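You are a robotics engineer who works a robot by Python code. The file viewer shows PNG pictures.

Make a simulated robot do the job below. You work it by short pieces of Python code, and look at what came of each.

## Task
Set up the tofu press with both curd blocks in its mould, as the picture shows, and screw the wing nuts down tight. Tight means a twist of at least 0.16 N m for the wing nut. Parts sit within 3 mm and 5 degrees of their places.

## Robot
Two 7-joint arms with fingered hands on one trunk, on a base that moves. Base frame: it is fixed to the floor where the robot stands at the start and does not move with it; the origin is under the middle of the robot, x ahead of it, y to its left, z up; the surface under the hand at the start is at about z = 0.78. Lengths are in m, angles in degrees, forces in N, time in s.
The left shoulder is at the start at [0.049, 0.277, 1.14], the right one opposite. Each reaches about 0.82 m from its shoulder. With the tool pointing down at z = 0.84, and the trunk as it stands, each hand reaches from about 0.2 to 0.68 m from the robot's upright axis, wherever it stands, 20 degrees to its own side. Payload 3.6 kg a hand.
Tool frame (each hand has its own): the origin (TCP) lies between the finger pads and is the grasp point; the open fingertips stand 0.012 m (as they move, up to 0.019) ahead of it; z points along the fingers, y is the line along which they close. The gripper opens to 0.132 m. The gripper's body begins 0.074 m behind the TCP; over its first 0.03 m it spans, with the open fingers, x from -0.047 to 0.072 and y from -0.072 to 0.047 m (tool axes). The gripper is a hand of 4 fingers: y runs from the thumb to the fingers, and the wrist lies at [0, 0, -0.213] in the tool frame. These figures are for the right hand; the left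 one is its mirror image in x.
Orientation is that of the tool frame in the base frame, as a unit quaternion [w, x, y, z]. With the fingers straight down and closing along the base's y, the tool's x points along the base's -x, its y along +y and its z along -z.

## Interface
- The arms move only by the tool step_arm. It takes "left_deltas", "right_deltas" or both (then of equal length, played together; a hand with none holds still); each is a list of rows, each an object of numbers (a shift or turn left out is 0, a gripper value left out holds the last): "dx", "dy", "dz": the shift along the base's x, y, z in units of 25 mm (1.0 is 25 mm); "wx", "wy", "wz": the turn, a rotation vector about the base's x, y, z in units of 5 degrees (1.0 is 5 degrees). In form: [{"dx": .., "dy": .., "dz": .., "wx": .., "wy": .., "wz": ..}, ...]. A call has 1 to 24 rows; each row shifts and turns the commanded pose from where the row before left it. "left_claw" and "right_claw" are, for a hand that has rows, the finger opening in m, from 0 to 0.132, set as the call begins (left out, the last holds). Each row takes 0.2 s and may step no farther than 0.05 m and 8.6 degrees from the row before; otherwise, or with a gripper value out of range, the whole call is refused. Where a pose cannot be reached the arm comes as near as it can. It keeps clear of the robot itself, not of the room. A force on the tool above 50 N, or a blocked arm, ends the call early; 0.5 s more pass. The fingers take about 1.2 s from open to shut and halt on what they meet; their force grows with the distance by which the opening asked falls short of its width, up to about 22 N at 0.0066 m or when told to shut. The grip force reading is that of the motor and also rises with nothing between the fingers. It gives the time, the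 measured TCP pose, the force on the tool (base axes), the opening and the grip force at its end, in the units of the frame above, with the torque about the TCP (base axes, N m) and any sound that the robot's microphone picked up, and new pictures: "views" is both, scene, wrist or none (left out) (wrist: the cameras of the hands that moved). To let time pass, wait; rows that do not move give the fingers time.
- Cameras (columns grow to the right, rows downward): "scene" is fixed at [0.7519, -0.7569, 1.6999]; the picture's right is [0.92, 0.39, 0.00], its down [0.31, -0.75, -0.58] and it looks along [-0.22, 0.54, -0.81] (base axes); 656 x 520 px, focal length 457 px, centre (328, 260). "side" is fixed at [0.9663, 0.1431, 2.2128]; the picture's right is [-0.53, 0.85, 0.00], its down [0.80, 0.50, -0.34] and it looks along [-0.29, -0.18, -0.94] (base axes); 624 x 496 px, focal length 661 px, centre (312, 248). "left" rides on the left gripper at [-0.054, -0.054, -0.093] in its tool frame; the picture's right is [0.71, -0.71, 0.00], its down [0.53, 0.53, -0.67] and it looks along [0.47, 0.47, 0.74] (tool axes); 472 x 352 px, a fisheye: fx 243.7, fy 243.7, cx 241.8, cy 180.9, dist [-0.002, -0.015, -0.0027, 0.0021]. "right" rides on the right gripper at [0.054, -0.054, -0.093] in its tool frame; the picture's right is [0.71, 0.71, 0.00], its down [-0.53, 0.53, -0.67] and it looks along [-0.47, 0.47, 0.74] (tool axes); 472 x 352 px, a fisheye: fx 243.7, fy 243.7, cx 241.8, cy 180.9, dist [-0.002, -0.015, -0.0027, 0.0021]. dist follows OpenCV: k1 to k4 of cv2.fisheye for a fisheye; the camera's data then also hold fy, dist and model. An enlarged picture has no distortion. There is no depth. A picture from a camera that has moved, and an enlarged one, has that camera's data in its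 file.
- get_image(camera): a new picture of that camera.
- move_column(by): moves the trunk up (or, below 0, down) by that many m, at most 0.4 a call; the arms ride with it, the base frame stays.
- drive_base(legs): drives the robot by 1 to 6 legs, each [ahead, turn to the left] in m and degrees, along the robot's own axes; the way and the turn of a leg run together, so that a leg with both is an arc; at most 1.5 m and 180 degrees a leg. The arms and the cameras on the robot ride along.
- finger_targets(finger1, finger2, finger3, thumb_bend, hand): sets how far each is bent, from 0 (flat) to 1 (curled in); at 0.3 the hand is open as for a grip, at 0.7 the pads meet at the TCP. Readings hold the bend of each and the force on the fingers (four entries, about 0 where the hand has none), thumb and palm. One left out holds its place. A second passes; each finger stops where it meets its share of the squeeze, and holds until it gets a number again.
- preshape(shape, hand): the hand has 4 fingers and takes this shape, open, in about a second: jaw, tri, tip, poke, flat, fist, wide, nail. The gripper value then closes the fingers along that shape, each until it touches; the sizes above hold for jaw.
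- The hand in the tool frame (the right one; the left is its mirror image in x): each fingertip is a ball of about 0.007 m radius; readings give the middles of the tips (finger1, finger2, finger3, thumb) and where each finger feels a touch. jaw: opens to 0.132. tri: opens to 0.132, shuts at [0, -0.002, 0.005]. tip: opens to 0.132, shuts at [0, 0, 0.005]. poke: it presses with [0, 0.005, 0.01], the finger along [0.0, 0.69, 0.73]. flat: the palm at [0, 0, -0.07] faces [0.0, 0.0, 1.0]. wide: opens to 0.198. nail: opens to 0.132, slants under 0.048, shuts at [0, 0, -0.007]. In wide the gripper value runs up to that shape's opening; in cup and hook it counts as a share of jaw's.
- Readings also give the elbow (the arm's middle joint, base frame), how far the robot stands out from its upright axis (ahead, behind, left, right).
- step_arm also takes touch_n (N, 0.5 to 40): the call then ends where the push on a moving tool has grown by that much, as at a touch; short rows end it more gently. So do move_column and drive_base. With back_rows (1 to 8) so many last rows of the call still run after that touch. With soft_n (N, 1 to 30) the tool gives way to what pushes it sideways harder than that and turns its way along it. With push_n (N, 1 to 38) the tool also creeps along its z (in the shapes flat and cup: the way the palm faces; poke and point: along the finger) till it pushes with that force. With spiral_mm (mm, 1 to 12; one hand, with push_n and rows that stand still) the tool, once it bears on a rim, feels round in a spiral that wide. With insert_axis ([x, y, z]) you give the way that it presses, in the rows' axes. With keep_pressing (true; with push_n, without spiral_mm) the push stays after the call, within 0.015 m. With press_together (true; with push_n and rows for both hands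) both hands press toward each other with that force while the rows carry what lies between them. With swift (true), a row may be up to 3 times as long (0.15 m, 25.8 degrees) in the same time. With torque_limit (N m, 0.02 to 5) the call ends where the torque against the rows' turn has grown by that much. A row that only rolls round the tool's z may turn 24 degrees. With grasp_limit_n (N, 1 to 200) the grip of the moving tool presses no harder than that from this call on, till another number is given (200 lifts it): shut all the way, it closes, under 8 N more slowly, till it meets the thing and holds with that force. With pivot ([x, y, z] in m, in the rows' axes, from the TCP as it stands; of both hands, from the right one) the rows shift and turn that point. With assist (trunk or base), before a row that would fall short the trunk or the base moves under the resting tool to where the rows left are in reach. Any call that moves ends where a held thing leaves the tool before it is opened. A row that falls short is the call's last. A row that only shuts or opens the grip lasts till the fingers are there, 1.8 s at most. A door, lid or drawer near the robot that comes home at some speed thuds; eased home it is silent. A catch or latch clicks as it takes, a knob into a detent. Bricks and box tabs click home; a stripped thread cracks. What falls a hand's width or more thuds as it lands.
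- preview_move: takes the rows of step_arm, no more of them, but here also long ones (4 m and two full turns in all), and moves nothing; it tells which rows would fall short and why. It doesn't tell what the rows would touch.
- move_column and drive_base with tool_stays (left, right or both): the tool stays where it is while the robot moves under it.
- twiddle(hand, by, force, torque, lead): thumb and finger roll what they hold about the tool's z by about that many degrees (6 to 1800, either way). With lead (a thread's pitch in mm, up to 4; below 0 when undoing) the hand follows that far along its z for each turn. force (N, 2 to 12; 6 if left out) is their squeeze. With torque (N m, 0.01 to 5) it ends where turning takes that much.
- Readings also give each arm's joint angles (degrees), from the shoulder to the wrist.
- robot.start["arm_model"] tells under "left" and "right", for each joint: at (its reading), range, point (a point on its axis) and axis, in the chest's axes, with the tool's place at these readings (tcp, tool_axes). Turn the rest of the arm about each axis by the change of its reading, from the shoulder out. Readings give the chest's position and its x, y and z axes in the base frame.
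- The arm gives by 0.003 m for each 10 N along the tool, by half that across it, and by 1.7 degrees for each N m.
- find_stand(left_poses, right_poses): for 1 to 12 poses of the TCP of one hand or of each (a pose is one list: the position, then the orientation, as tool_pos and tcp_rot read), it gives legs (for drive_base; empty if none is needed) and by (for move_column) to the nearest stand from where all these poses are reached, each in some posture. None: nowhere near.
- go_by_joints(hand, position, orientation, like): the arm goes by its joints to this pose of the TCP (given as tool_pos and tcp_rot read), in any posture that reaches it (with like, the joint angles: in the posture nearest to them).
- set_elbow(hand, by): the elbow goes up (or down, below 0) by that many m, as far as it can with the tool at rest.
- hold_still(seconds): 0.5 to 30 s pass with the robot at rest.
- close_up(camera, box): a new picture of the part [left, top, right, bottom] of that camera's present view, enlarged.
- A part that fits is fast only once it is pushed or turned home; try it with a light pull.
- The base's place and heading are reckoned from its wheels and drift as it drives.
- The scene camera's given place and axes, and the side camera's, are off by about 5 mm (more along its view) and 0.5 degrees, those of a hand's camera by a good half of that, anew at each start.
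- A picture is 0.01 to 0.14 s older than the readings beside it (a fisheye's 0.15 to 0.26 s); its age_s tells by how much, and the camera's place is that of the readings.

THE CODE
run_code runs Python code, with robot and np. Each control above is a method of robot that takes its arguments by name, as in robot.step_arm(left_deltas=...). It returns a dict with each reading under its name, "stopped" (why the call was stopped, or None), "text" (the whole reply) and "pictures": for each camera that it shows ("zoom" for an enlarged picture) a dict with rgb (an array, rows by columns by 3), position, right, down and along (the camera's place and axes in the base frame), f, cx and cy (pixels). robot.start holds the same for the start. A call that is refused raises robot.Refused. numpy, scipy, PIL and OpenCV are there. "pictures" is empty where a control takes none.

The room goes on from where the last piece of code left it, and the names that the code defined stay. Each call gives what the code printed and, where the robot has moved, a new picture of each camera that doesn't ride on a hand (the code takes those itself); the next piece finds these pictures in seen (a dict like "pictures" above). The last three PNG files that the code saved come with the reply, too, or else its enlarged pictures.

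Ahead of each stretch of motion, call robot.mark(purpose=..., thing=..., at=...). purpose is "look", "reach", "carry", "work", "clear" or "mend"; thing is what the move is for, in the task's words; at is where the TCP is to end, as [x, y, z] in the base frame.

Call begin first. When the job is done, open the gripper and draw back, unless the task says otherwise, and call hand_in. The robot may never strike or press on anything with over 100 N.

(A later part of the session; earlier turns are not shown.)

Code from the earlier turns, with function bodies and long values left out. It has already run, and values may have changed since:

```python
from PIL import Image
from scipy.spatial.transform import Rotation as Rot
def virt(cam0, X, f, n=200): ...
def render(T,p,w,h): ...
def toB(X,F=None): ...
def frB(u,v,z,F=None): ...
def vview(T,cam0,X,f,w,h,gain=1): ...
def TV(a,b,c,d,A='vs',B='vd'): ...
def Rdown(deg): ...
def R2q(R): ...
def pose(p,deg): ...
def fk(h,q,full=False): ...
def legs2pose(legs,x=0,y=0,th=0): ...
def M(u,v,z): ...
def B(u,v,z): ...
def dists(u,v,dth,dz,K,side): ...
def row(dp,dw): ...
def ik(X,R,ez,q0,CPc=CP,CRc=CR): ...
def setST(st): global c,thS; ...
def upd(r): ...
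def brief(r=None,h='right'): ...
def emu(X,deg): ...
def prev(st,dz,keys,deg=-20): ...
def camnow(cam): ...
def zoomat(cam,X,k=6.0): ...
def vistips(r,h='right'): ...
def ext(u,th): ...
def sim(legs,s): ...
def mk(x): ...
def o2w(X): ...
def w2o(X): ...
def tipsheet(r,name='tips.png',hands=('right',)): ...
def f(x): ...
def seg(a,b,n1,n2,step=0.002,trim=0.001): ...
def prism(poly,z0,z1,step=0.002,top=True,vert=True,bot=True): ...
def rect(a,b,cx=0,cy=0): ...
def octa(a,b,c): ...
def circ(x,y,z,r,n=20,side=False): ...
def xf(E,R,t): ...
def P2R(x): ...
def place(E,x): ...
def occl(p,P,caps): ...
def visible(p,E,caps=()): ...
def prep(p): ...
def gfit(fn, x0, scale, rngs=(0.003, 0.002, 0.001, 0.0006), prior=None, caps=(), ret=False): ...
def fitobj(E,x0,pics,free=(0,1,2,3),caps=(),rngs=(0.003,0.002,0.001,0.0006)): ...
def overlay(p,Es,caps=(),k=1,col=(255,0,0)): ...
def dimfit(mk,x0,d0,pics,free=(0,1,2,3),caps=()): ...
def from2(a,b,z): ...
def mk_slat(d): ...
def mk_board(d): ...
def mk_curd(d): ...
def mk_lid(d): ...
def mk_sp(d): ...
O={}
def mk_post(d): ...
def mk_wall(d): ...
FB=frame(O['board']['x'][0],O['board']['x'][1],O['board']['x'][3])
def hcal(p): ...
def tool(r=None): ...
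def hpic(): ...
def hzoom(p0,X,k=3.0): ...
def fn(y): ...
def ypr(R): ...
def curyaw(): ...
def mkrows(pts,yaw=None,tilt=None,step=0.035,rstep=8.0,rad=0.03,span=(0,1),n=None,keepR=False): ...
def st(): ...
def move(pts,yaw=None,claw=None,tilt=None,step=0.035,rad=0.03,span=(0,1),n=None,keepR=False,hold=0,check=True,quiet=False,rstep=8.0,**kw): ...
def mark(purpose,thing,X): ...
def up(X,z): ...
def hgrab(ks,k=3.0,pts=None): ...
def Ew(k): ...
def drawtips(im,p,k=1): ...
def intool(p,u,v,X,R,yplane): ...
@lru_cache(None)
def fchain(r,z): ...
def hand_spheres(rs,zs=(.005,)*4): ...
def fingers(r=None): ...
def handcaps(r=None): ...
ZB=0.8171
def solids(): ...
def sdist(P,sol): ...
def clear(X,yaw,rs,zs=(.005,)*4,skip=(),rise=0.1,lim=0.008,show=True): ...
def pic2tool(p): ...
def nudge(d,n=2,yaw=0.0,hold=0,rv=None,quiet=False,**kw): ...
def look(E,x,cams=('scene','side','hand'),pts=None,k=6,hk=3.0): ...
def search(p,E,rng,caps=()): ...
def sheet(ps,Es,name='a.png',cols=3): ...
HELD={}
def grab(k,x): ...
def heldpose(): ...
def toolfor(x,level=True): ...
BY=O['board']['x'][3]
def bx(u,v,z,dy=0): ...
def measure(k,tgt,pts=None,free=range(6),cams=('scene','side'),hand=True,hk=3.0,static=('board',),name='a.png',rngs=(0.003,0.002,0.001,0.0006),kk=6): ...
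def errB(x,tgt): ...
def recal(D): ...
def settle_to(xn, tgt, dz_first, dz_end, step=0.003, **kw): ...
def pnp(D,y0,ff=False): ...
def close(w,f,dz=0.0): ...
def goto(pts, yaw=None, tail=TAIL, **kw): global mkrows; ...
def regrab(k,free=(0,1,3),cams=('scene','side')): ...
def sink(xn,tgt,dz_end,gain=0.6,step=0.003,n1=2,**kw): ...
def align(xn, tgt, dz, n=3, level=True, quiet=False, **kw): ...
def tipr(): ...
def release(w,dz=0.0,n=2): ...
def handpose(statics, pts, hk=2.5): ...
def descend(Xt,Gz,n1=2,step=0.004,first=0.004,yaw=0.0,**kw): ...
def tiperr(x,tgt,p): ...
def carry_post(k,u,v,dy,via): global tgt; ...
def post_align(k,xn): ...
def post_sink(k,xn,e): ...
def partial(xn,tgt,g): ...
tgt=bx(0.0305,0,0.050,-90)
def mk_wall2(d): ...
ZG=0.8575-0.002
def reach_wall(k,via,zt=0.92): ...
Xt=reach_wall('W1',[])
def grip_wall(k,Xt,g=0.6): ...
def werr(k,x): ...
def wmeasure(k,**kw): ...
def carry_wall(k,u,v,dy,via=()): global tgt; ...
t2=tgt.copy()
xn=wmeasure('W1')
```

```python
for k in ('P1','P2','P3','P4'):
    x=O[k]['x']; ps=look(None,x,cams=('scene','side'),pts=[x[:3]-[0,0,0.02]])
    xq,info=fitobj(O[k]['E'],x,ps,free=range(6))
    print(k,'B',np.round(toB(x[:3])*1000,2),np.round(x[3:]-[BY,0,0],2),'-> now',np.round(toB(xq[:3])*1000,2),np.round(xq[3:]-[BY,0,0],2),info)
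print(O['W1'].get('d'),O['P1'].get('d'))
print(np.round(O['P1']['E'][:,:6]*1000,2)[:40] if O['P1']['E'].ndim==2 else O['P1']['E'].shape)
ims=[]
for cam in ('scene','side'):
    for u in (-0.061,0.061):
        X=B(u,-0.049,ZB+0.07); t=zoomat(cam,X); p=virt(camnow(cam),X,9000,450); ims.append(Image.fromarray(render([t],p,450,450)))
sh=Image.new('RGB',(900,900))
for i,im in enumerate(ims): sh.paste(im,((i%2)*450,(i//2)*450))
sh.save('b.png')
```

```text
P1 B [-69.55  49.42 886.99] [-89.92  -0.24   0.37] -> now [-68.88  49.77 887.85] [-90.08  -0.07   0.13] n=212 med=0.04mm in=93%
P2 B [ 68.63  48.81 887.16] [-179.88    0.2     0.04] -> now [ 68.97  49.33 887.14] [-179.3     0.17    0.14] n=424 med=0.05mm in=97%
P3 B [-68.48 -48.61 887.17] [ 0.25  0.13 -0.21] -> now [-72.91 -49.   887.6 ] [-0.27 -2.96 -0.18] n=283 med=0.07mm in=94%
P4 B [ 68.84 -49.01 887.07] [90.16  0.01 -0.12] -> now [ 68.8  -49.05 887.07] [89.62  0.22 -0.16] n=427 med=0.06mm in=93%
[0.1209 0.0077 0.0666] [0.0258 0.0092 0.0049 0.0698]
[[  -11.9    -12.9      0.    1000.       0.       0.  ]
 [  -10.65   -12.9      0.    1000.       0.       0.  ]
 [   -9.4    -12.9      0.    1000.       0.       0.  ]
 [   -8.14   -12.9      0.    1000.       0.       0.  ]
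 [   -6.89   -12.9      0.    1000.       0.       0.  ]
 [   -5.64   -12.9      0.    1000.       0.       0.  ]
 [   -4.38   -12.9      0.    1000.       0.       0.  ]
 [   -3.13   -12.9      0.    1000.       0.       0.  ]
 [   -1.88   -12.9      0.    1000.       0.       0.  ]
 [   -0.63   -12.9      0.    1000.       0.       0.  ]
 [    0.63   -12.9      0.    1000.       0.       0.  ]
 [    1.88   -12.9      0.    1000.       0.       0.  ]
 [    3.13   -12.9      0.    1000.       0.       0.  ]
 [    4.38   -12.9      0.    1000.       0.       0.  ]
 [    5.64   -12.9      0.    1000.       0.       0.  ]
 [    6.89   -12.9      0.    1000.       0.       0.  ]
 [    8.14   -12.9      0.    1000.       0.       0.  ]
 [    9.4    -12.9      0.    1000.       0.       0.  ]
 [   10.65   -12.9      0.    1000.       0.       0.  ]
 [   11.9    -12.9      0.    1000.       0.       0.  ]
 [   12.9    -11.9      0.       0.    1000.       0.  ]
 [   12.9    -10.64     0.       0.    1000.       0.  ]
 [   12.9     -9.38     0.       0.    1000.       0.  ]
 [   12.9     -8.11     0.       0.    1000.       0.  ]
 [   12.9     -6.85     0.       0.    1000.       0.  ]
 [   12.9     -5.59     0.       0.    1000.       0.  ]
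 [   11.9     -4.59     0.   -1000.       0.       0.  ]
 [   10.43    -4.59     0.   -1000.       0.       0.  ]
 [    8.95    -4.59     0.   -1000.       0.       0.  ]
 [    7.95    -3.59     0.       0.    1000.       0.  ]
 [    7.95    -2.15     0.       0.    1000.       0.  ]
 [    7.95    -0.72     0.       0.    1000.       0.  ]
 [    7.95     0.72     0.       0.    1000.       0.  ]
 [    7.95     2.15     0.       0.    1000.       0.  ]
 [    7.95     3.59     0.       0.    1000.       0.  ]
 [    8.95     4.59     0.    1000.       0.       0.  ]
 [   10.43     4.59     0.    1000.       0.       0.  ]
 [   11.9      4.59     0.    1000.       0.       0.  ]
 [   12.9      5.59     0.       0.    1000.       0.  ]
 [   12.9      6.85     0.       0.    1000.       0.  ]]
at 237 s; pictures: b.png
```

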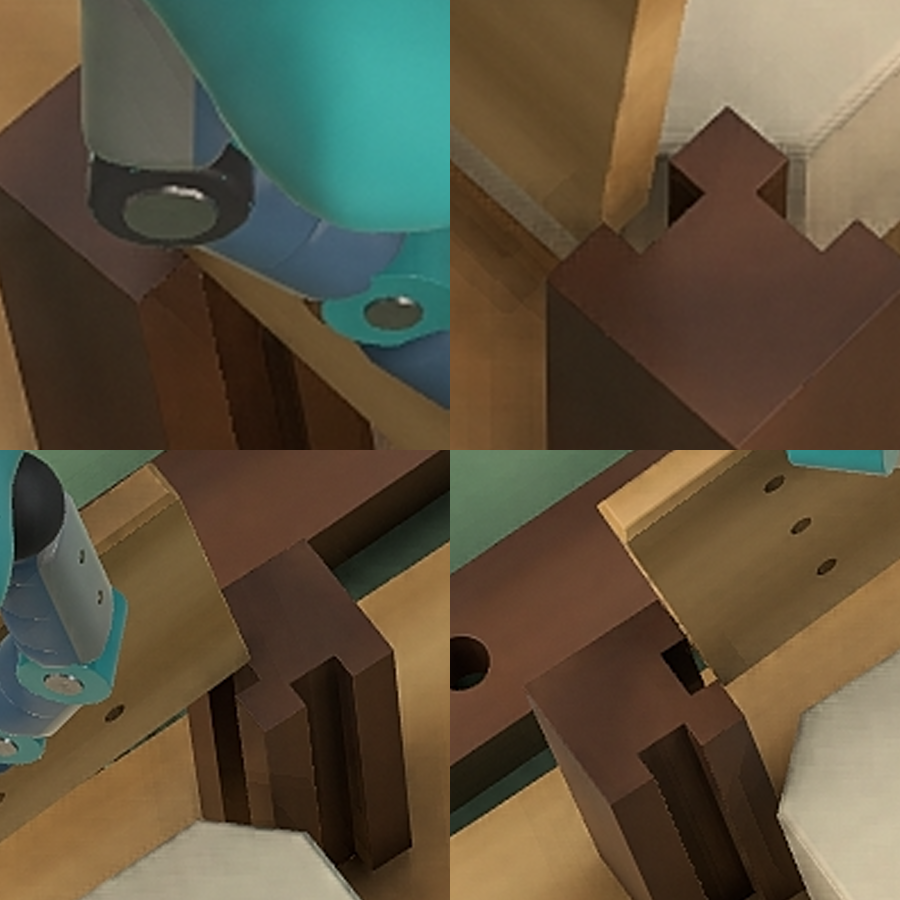

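```python
def cpose(k,side,du,dv,dz,pitch,roll=0.0):
    # wall pose whose bottom corner (side=+-1 along its length) is off its seat by du (along the wall), dv (across), dz
    L=O[k]['d'][0]/2; c=np.array([side*L,0,-0.068]); R0=P2R(tgt); x=np.array(tgt,float); x[4]=pitch; x[5]=roll
    C=tgt[:3]+R0@(c+np.array([du,dv,dz])); x[:3]=C-P2R(x)@c; return x
def prows(xs,x0,ns):
    # rows that take the held part from pose x0 through poses xs
    X,R=tool(); rows=[]
    for x1,n in zip(xs,ns):
        dR=P2R(x1)@P2R(x0).T; Xn=x1[:3]+dR@(X-x0[:3]); rows+=[row((Xn-X)/n,Rot.from_matrix(dR).as_rotvec()/n)]*n; X=Xn; x0=x1
    return rows
def play(rows,hold=1,**kw):
    r=upd(robot.step_arm(right_deltas=rows+[{'dx':0.0}]*hold,**kw)); curyaw(); st(); return r
mark('mend','long wall',tool()[0]+[0,0,0.003])
x1=xn.copy(); x1[2]+=0.003
x2=cpose('W1',1,-0.0058,-0.0002,0.063,5.26,-0.2)
r=play(prows([x1,x2],xn,[2,2]))
xn=wmeasure('W1')
def postpose(k):
    x=O[k]['x']; ps=look(None,x,cams=('scene','side'),pts=[x[:3]-[0,0,0.02]])
    xq,info=fitobj(O[k]['E'],x,ps,free=range(6)); print(k,np.round(toB(xq[:3])*1000,2),np.round(xq[3:]-[BY,0,0],2),info); return xq
postpose('P3'); postpose('P4')
```

```text
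t 238.6 W [ 0.5509 -0.3725  0.9496] B [  1.7 -50.9 949.6] ypr [-65.66   0.27   1.05] F [-0.1, 0.2, -0.7] T [0.01, 0.04, 0.04] w 0.0108 g 14.4 ff [15.3, 16.4, 15.1, 0.0, 16.6, 0.0] 
   q [50.8, 95.9, -50.3, 89.8, 100.2, -85.3, -14.3] elb [0.255, -0.3959, 1.1784] base [0.1165, 0.1828, 1.8]
    ["right joints allow a turn about the tool's z of: [180.0, -150.0]"] ['right_touch: [[0.0088, -0.0031, 0.0063], [-0.003, 0.0081, 0.006], [-0.009, 0.0027, 0.0065], [0.0031, -0.0072, 0.0049]]']
pred-tgt du,dv,dz=1.87 -1.84 66.43 mm  dyaw -0.12 pitch 5.00 roll -0.51
fixed-tgt du,dv,dz=0.39 -0.69 66.64 mm  dyaw -0.05 pitch 2.88 roll -0.11 n=346 med=0.08mm in=88%
bottom corners [-2.95 -0.77 69.76] [-3.1  -0.87 63.69]
P3 [-68.96 -48.92 887.04] [-0.23  0.11 -0.3 ] n=271 med=0.06mm in=95%
P4 [ 70.8  -49.06 887.42] [89.83  0.22  1.33] n=426 med=0.07mm in=93%
at 239 s; pictures: scene, side, a.png
```

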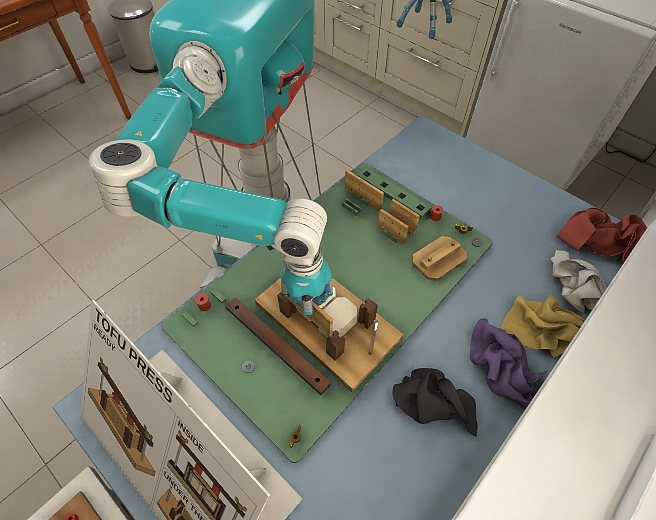

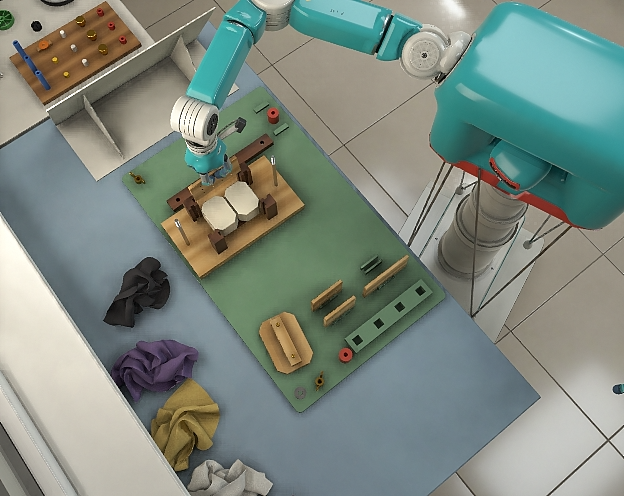

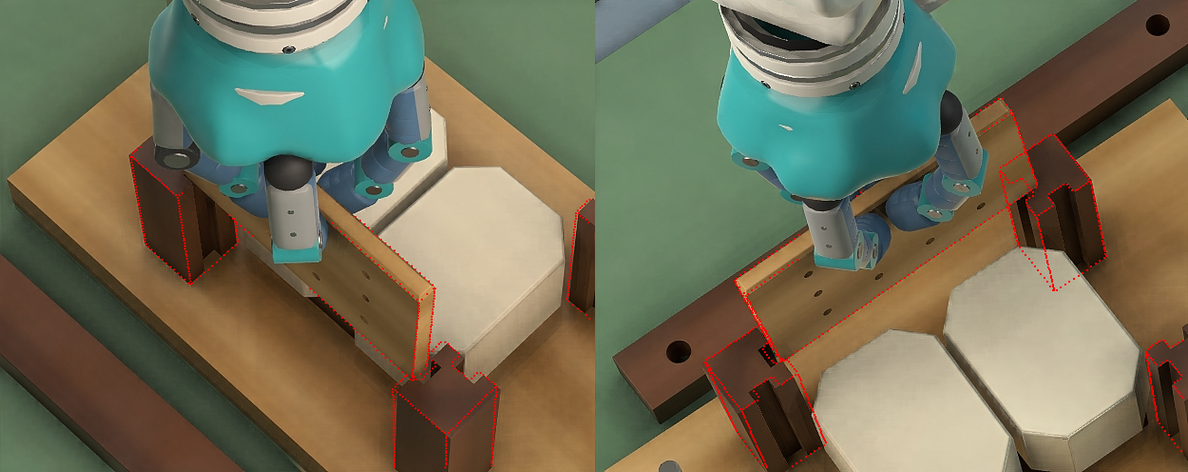

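```python
mark('mend','long wall',tool()[0]+[0,0,0.002])
x1=xn.copy(); x1[:3]+=0.001*FB[2]
x2=cpose('W1',0,-0.002,0.0002,0.0682,xn[4]+3.0,xn[5])
r=play(prows([x1,x2],xn,[2,4]))
xn=wmeasure('W1'); postpose('P3'); postpose('P4')
```

```text
t 240.1 W [ 0.5558 -0.3714  0.9508] B [  5.9 -48.1 950.8] ypr [-65.84   2.88  -1.04] F [-0.1, -0.8, -1.3] T [-0.02, 0.0, 0.02] w 0.0108 g 13.8 ff [15.0, 16.6, 15.3, 0.0, 16.2, 0.0] 
   q [53.0, 92.6, -50.5, 84.7, 100.3, -90.2, -16.1] elb [0.271, -0.3914, 1.1679] base [0.1165, 0.1828, 1.8]
    ["right joints allow a turn about the tool's z of: [190.0, -150.0]"] ['right_touch: [[0.0084, -0.0031, 0.0062], [-0.0027, 0.0082, 0.0053], [-0.0095, 0.0032, 0.0063], [0.0026, -0.008, 0.0047]]']
pred-tgt du,dv,dz=4.71 2.08 67.92 mm  dyaw -0.15 pitch 6.20 roll 0.24
fixed-tgt du,dv,dz=5.46 0.53 67.96 mm  dyaw -0.16 pitch 5.69 roll 0.24 n=314 med=0.10mm in=76%
bottom corners [-0.97  1.01 74.29] [-1.57  0.66 62.31]
P3 [-69.18 -48.92 887.03] [-0.24 -0.09 -0.29] n=288 med=0.06mm in=94%
P4 [ 68.87 -48.74 887.03] [89.1   0.36 -0.15] n=418 med=0.07mm in=92%
at 240 s; pictures: scene, side, a.png
```

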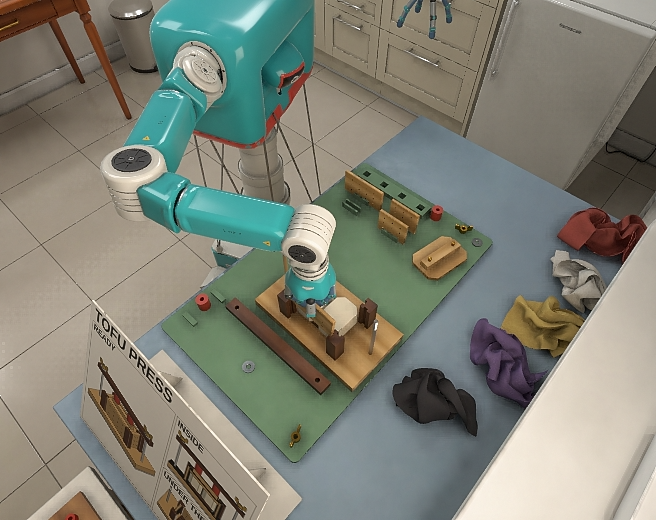

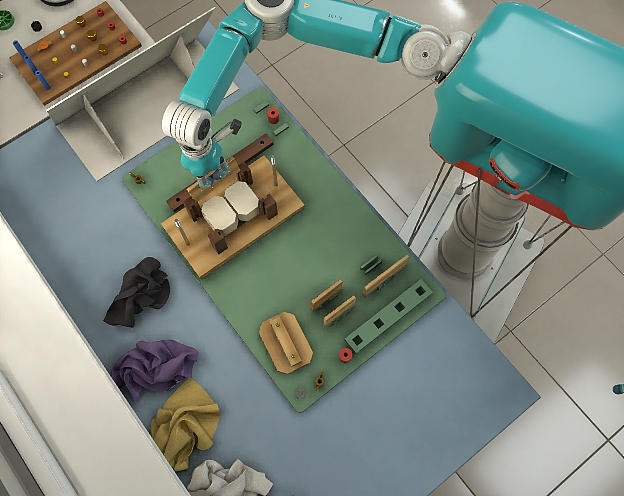

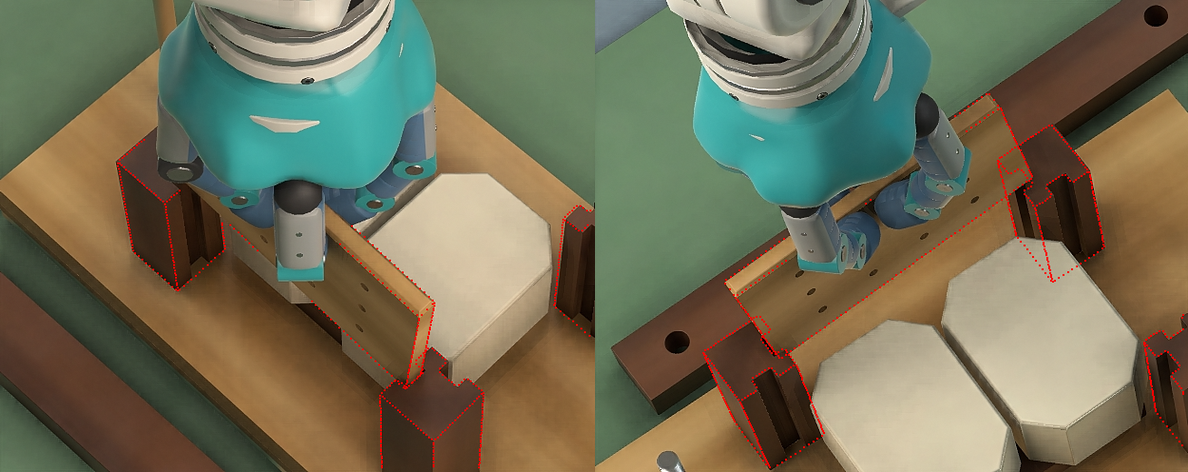

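```python
mark('work','long wall',toolfor(tgt,False)[0])
x2=cpose('W1',-1,0.0012,0.0002,0.0718,4.0,xn[5]); x2[3]=xn[3]+0.05
x2=cpose('W1',-1,0.0012,0.0002,0.0718,4.0,0.1)
r=play(prows([x2],xn,[4]))
xn=wmeasure('W1'); postpose('P3'); postpose('P4')
```

```text
t 241.2 W [ 0.5559 -0.3714  0.9499] B [  6.  -48.1 949.9] ypr [-65.75   1.59  -0.07] F [-0.1, -0.2, -1.0] T [-0.03, 0.02, -0.01] w 0.0108 g 13.9 ff [15.0, 16.7, 15.5, 0.0, 16.4, 0.1] 
   q [52.4, 93.5, -50.3, 86.4, 99.7, -88.4, -15.3] elb [0.2673, -0.3921, 1.1723] base [0.1165, 0.1828, 1.8]
    ["right joints allow a turn about the tool's z of: [180.0, -150.0]"] ['right_touch: [[0.0095, -0.0029, 0.0063], [-0.0032, 0.008, 0.0063], [-0.0087, 0.0028, 0.0048], [0.0029, -0.0079, 0.0049]]']
pred-tgt du,dv,dz=5.49 0.57 67.05 mm  dyaw -0.13 pitch 4.09 roll 0.02
fixed-tgt du,dv,dz=6.27 1.13 67.56 mm  dyaw -0.06 pitch 3.90 roll -0.11 n=351 med=0.10mm in=82%
bottom corners [ 1.79  1.08 71.82] [ 1.51  0.94 63.61]
P3 [-69.17 -48.91 887.04] [-0.25 -0.08 -0.28] n=289 med=0.07mm in=94%
P4 [ 70.58 -48.42 887.45] [89.11  0.56  1.1 ] n=412 med=0.07mm in=91%
at 241 s; pictures: scene, side, a.png
```

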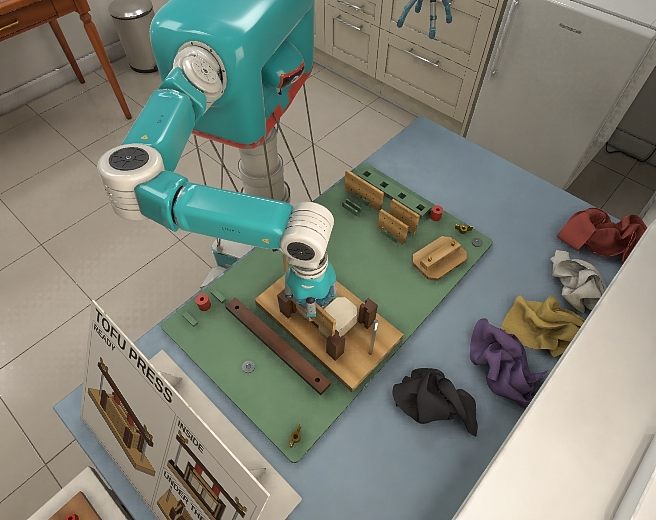

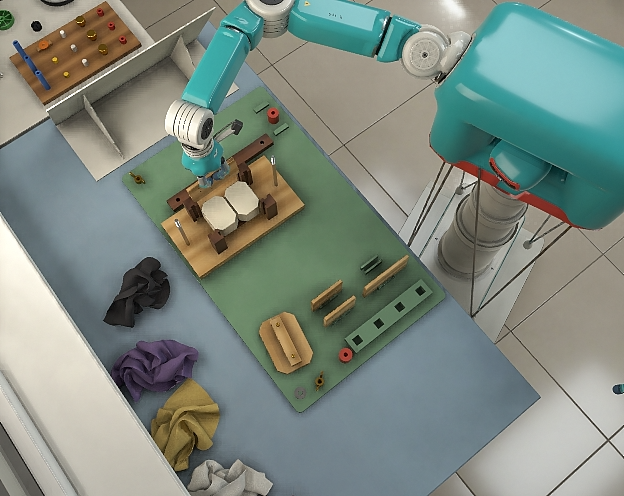

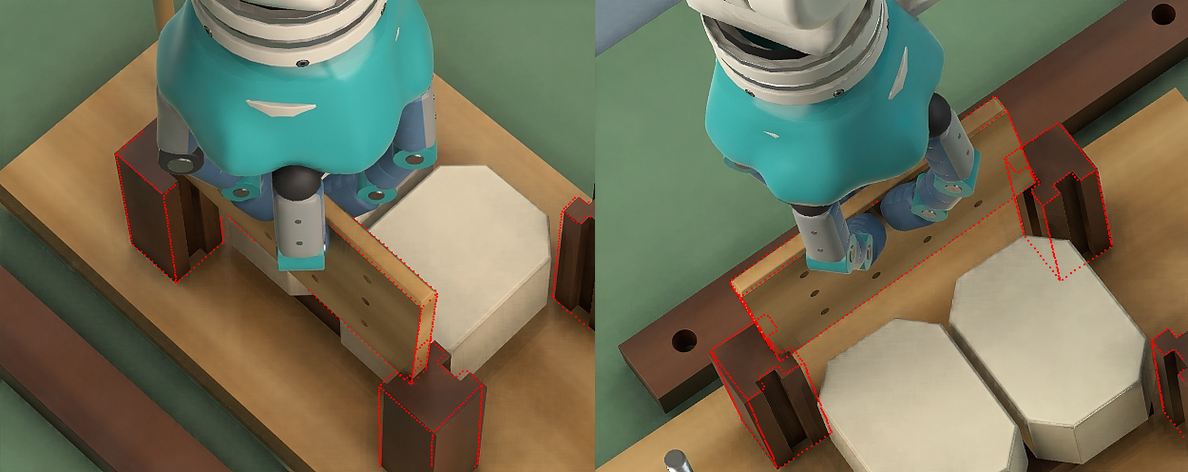

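```python
x2=cpose('W1',-1,0.0015,0.0001,0.0708,3.2,0.0)
r=play(prows([x2],xn,[3]))
xn=wmeasure('W1'); postpose('P3'); postpose('P4')
```

```text
t 242.3 W [ 0.5553 -0.373   0.9507] B [  6.  -49.8 950.7] ypr [-65.5    1.07   0.4 ] F [-0.3, -0.5, 0.2] T [0.01, 0.0, 0.01] w 0.0108 g 13.6 ff [15.0, 16.8, 15.3, 0.0, 16.4, 0.0] 
   q [51.8, 94.4, -50.1, 87.6, 99.9, -87.4, -15.1] elb [0.2618, -0.3924, 1.1712] base [0.1165, 0.1828, 1.8]
    ["right joints allow a turn about the tool's z of: [180.0, -150.0]"] ['right_touch: [[0.009, -0.0027, 0.0053], [-0.0035, 0.0077, 0.0056], [-0.0091, 0.0025, 0.0062], [0.0034, -0.0085, 0.0054]]']
pred-tgt du,dv,dz=6.24 -0.57 68.36 mm  dyaw 0.18 pitch 3.20 roll -0.14
fixed-tgt du,dv,dz=4.19 -0.23 68.38 mm  dyaw -0.02 pitch 3.23 roll -0.03 n=348 med=0.09mm in=85%
bottom corners [ 0.45 -0.24 71.9 ] [ 0.26 -0.28 65.08]
P3 [-69.17 -48.91 887.02] [-0.22 -0.08 -0.29] n=286 med=0.06mm in=93%
P4 [ 69.19 -48.77 887.08] [89.11  0.23 -0.07] n=417 med=0.07mm in=92%
at 242 s; pictures: scene, side, a.png
```

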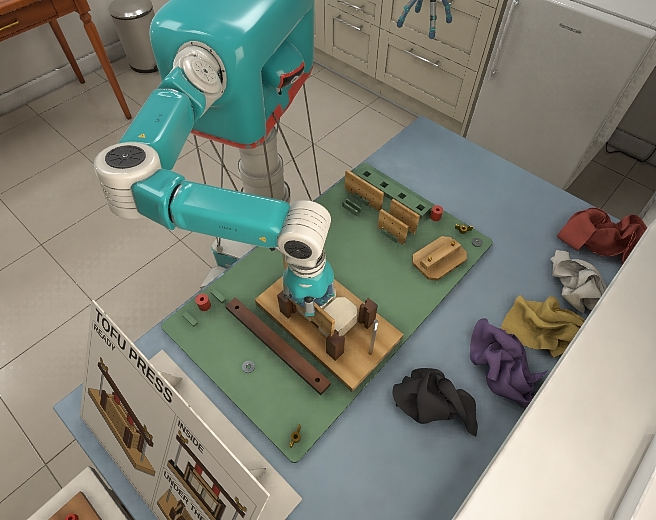

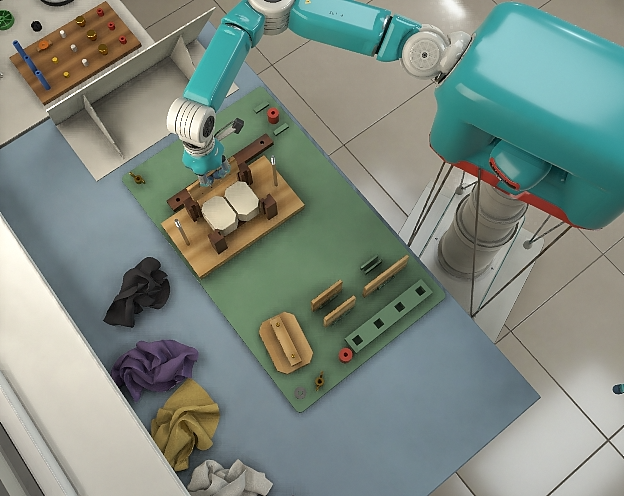

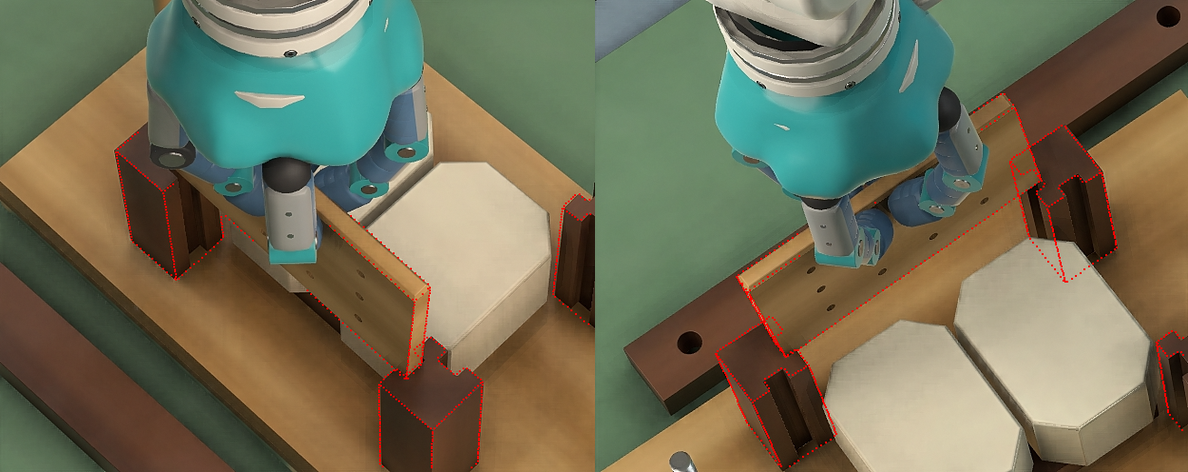

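```python
x1=cpose('W1',-1,0.0008,-0.0001,0.066,3.2,0.0)
x2=cpose('W1',0,0.0002,0.0,0.052,0.0,0.0)
r=play(prows([x1,x2],xn,[3,5]),touch_n=2.5)
xn=wmeasure('W1'); postpose('P3'); postpose('P4')
```

```text
t 244.5 W [ 0.5508 -0.3694  0.9337] B [  0.5 -48.1 933.7] ypr [-65.28  -1.27   3.12] F [0.1, -0.1, -1.6] T [-0.01, 0.03, 0.04] w 0.0107 g 14.2 ff [14.6, 17.4, 15.8, 0.0, 16.1, 0.0] 
   q [47.8, 97.1, -50.2, 92.7, 99.2, -79.9, -13.4] elb [0.2479, -0.3976, 1.1776] base [0.1165, 0.1828, 1.8]
    ["right joints allow a turn about the tool's z of: [180.0, -160.0]"] ['right_touch: [[0.0095, -0.0029, 0.0062], [-0.0025, 0.0084, 0.0061], [-0.0093, 0.0031, 0.0073], [0.0032, -0.0079, 0.0048]]']
pred-tgt du,dv,dz=-1.47 1.51 51.27 mm  dyaw 0.21 pitch -0.35 roll 0.27
fixed-tgt du,dv,dz=-0.47 -0.04 50.50 mm  dyaw 0.32 pitch -0.52 roll -0.05 n=321 med=0.09mm in=86%
bottom corners [ 0.16 -0.43 49.95] [ 0.15  0.24 51.06]
P3 [-69.2  -48.95 887.02] [-0.49 -0.07 -0.22] n=251 med=0.07mm in=90%
P4 [ 69.05 -48.77 887.06] [89.06  0.21 -0.17] n=421 med=0.07mm in=92%
at 245 s; pictures: scene, side, a.png
```

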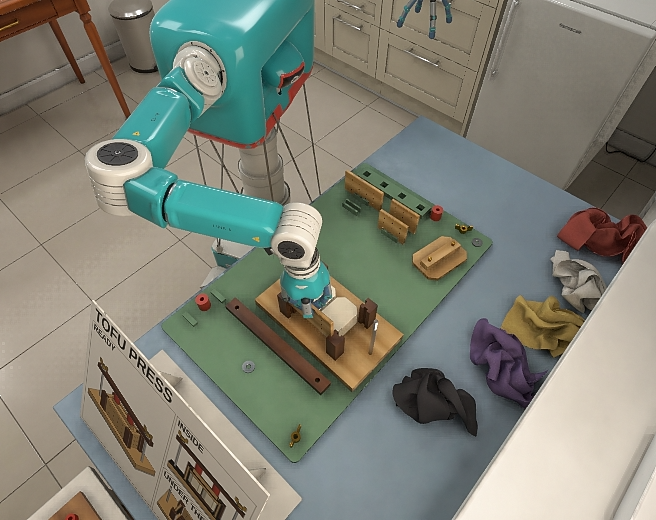

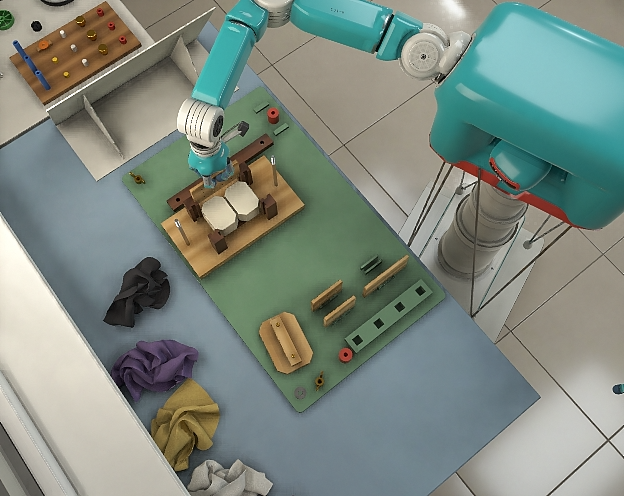

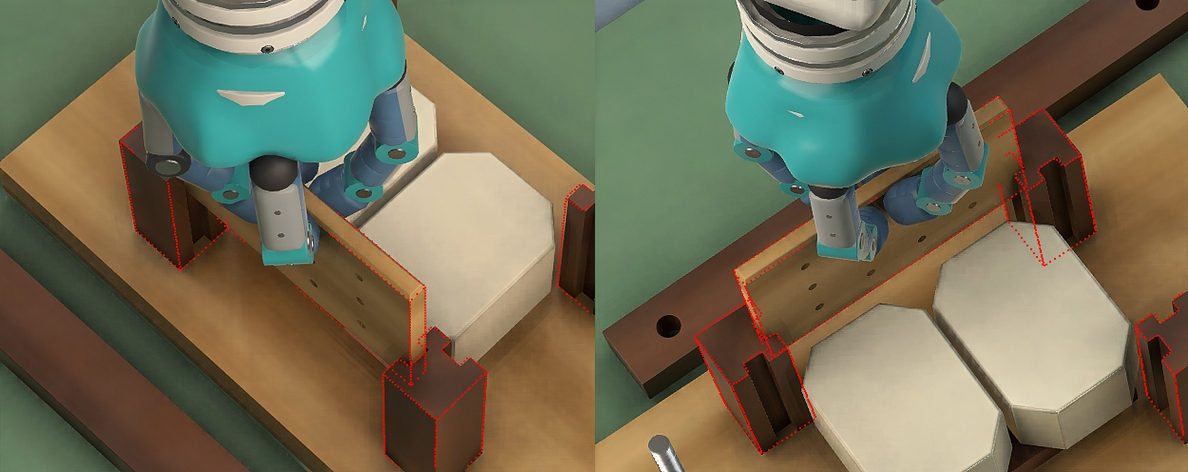

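```python
x1=cpose('W1',0,0.0,0.0,0.040,-0.1,0.0)
x2=cpose('W1',0,0.0,0.0,0.004,-0.1,0.0)
x3=cpose('W1',0,0.0,0.0,-0.002,-0.1,0.0)
r=play(prows([x1,x2,x3],xn,[2,8,3]),touch_n=5)
xn=wmeasure('W1'); postpose('P3'); postpose('P4')
```

```text
t 247.5 W [ 0.5514 -0.3704  0.8829] B [  1.4 -48.8 882.9] ypr [-65.79  -1.31   3.03] F [-0.3, 0.1, 1.1] T [0.01, 0.07, -0.05] w 0.0103 g 14.1 ff [15.1, 17.5, 16.5, 0.1, 15.9, 0.1] 
   q [43.5, 94.0, -52.1, 92.0, 96.2, -73.8, -12.5] elb [0.2551, -0.3998, 1.1569] base [0.1165, 0.1828, 1.8]
    ["right joints allow a turn about the tool's z of: [180.0, -160.0]"] ['right_touch: [[0.0083, -0.0031, 0.0054], [-0.0029, 0.0082, 0.0065], [-0.0091, 0.0028, 0.0074], [0.0035, -0.0076, 0.0055]]']
pred-tgt du,dv,dz=0.44 -0.75 -0.30 mm  dyaw -0.19 pitch -0.49 roll -0.15
fixed-tgt du,dv,dz=0.82 -0.26 0.31 mm  dyaw -0.63 pitch -1.18 roll 0.57 n=194 med=0.19mm in=69%
bottom corners [ 2.24  1.06 -0.92] [ 2.21 -0.27  1.57]
P3 [-68.87 -48.8  886.95] [ 1.19 -0.01 -0.26] n=222 med=0.05mm in=93%
P4 [ 69.29 -48.74 887.05] [89.92  0.21 -0.16] n=427 med=0.08mm in=92%
at 248 s; pictures: scene, side, a.png
```

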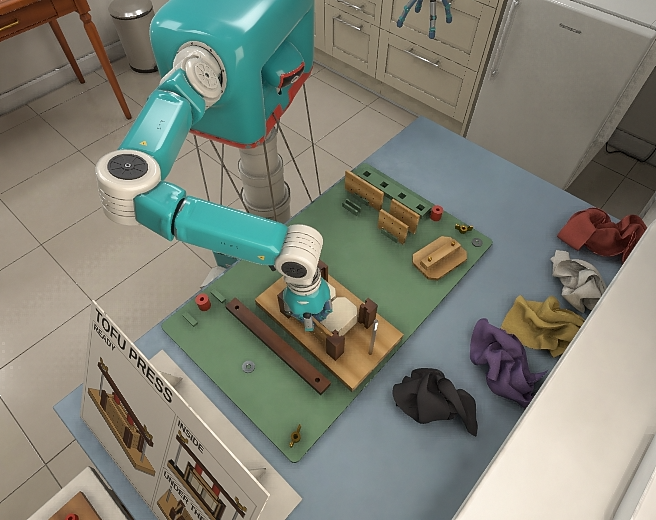

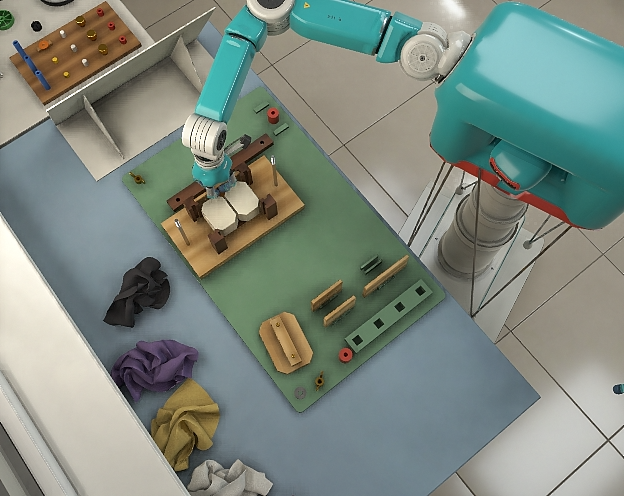

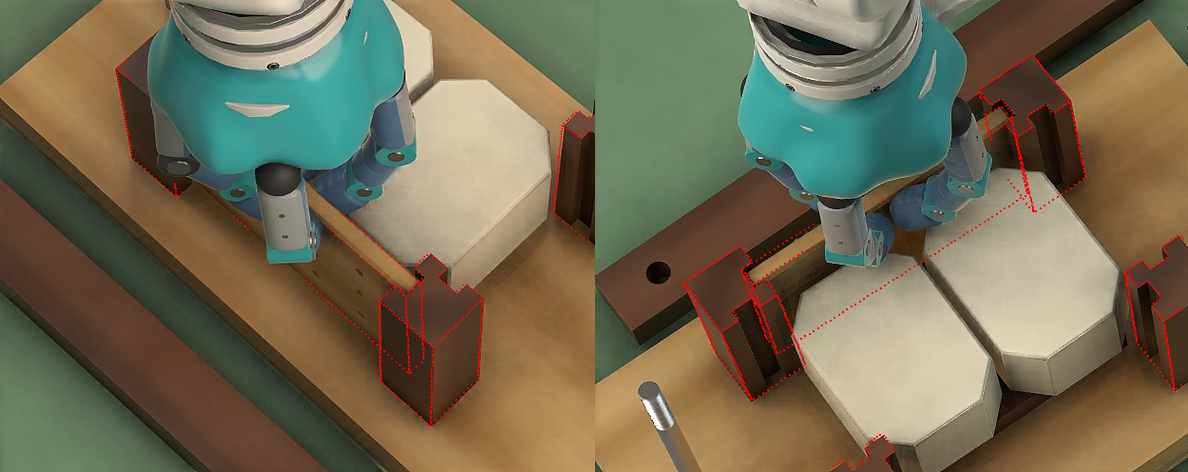

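```python
mark('clear','long wall',tool()[0]+[0,0,0.04])
r=release(0.038,n=3)
assert max(r['right_finger forces'])<1.0
O['W1']['x']=tgt.copy()
Xt=reach_wall('W2',[B(-0.005,0.06,0.925)],zt=0.925)
```

```text
released: w 0.0386 tips [24.8 25.9 25.8 25.9] ff [1.4, 0.0, 0.1, 0.1, 0.1, 0.0] [[0.0241, -0.0044, 0.0126], None, None, None] F [0.6, -0.8, 1.8]
Traceback (most recent call last):
  File "code113", line 3, in <module>
    assert max(r['right_finger forces'])<1.0
           ^^^^^^^^^^^^^^^^^^^^^^^^^^^^^^^^^
AssertionError
at 249 s; pictures: scene, side
```

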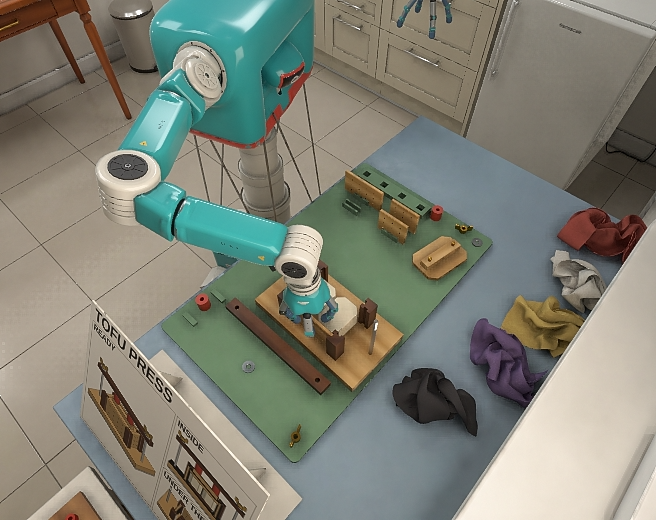

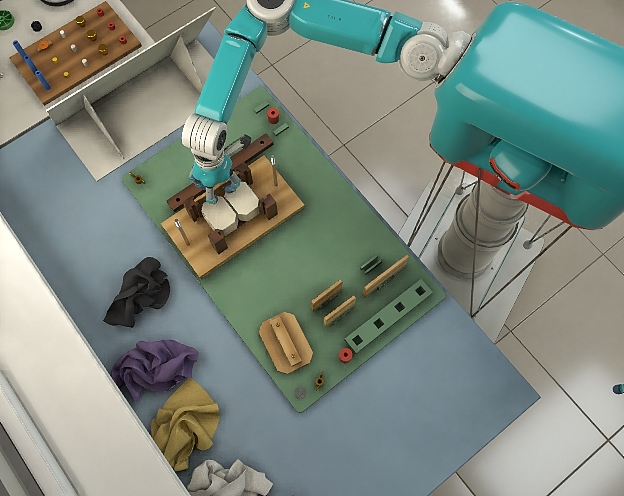

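```python
O['W1']['x']=tgt.copy()
Xt=reach_wall('W2',[B(-0.005,0.06,0.925)],zt=0.925)
print([k for k in O])
def chk(k,free=(0,1,2,3),t=None):
    x=O[k]['x']; ps=look(None,x,cams=('scene','side')); xq,info=fitobj(O[k]['E'],x,ps,free=free)
    print(k,'B',np.round((toB(xq[:3])-[0,0,ZB])*1000,2),np.round(xq[3:]-[BY,0,0],2),info); return xq
for k in O:
    if k.startswith('curd') or k.startswith('C') or k=='W1': print(np.round((toB(O[k]['x'][:3])-[0,0,ZB])*1000,2)); chk(k)
```

```text
t 253.8 W [0.5123 0.0475 0.8749] B [-184.2  327.6  874.9] ypr [-64.52   0.29  -0.18] F [-0.5, 0.1, -0.5] T [0.0, 0.0, 0.0] w 0.0384 g 0.1 ff [0.1, 0.1, 0.1, 0.0, 0.1, 0.0] 
   q [68.9, 45.4, -63.5, 115.6, 80.0, -94.5, 57.6] elb [0.4495, -0.2343, 1.0696] base [0.1165, 0.1828, 1.8]
    ["right joints allow a turn about the tool's z of: [120.0, -230.0]"] []
   err [-0.9  0.7 -1.1]
[26.6 25.9 25.8 25.9]
hand-cam shift [ 0.9  -0.72 -2.41] [-0.24  0.08 -0.04] n=502 med=0.07mm in=79%
true err [ 0.2  0.3 15. ]
['board', 'slatL', 'slatR', 'bar', 'curdL', 'curdR', 'lid', 'spL', 'spR', 'washL', 'washR', 'nutL', 'nutR', 'slat3', 'P1', 'P2', 'P3', 'P4', 'W1', 'W2', 'W3', 'W4']
[30.47  0.26 50.68]
curdL B [30.59 -0.3  50.61] [-90.55   0.     0.  ] n=415 med=0.15mm in=76%
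[-30.82   0.68  50.46]
curdR B [-30.64   0.75  50.62] [90.11  0.    0.  ] n=414 med=0.18mm in=71%
[ -0. -49.  68.]
W1 B [  2.42 -48.28  67.11] [-0.16  0.    0.  ] n=395 med=0.14mm in=83%
at 254 s; pictures: scene, side, a.png
```

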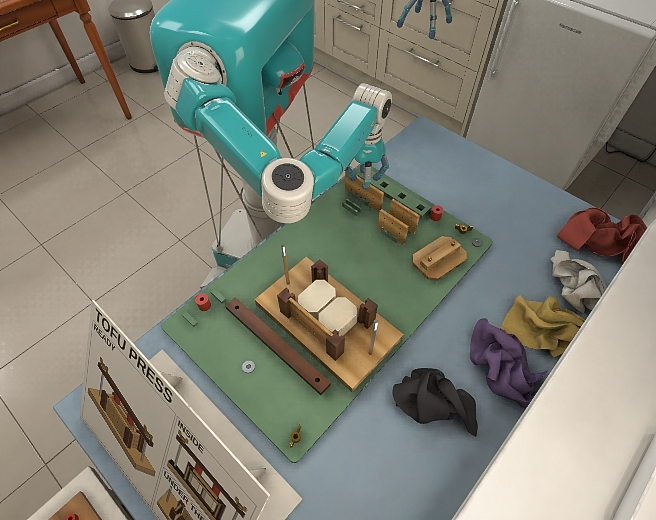

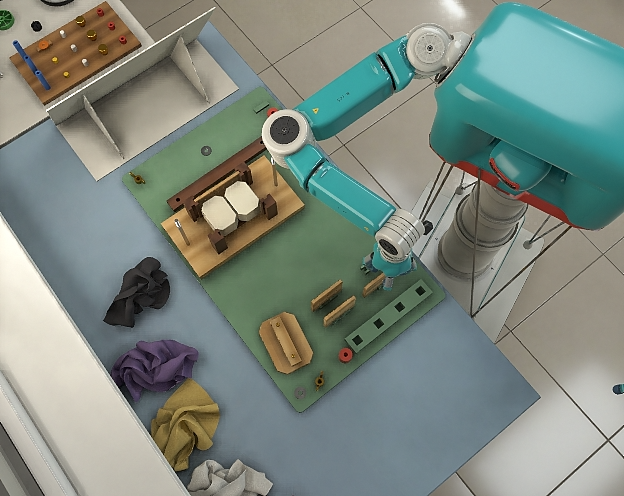

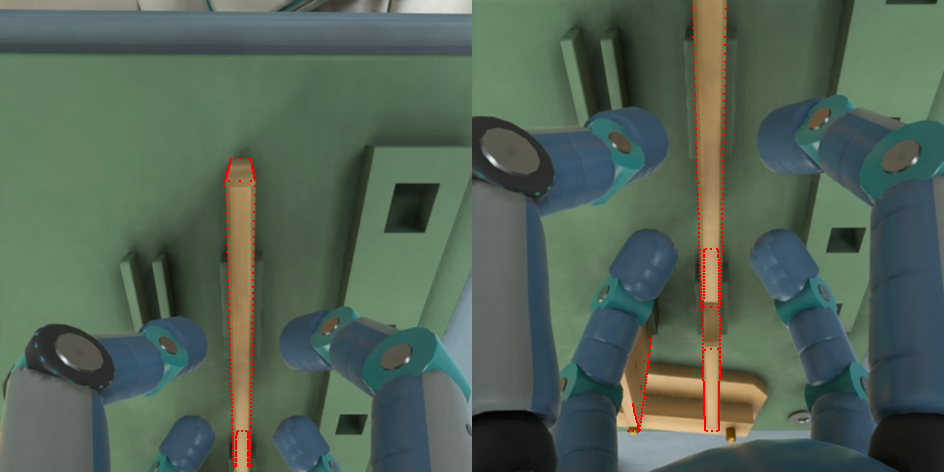

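```python
ZG=0.8565
x=grip_wall('W2',Xt)
```

```text
t 255.2 W [0.5135 0.0465 0.8561] B [-182.8  327.1  856.1] ypr [-64.52   0.35  -0.09] F [-0.1, -0.8, 0.5] T [0.03, 0.05, 0.0] w 0.032 g 0.1 ff [0.0, 0.0, 0.0, 0.0, 0.0, 0.1] 
   q [67.3, 44.9, -64.8, 114.8, 77.6, -93.1, 57.0] elb [0.4456, -0.235, 1.0624] base [0.1165, 0.1828, 1.8]
    ["right joints allow a turn about the tool's z of: [120.0, -230.0]"] []
   err [ 0.6  0.2 -0.4] tips [22.6 21.8 23.6 22.4]
t 256.8 W [0.5135 0.0464 0.856 ] B [-182.7  327.   856. ] ypr [-64.52   0.29  -0.18] F [-0.5, 0.5, 1.0] T [-0.01, 0.01, 0.04] w 0.0127 g 14.4 ff [13.0, 13.0, 13.0, 0.0, 13.1, 0.0] 
   q [67.3, 44.9, -64.9, 114.8, 77.6, -93.1, 57.0] elb [0.4456, -0.235, 1.0624] base [0.1165, 0.1828, 1.8]
    ["right joints allow a turn about the tool's z of: [120.0, -230.0]"] ['right_mean force: [-0.09, 0.16, 0.18]', 'right_touch: [[0.0089, -0.0033, 0.0054], [-0.0027, 0.0082, 0.0047], [-0.0095, 0.0027, 0.0057], [0.0032, -0.0084, 0.0034]]']
[10.7 11.1 11.7 11.8]
moved du,dv,dz=0.08 -0.03 1.06 mm  dyaw 0.50 pitch 0.37 roll -0.04 n=310 med=0.13mm in=74%
in hand [ 0.3 -0.5 -2.6] 45.26
at 257 s; pictures: scene, side, a.png
```

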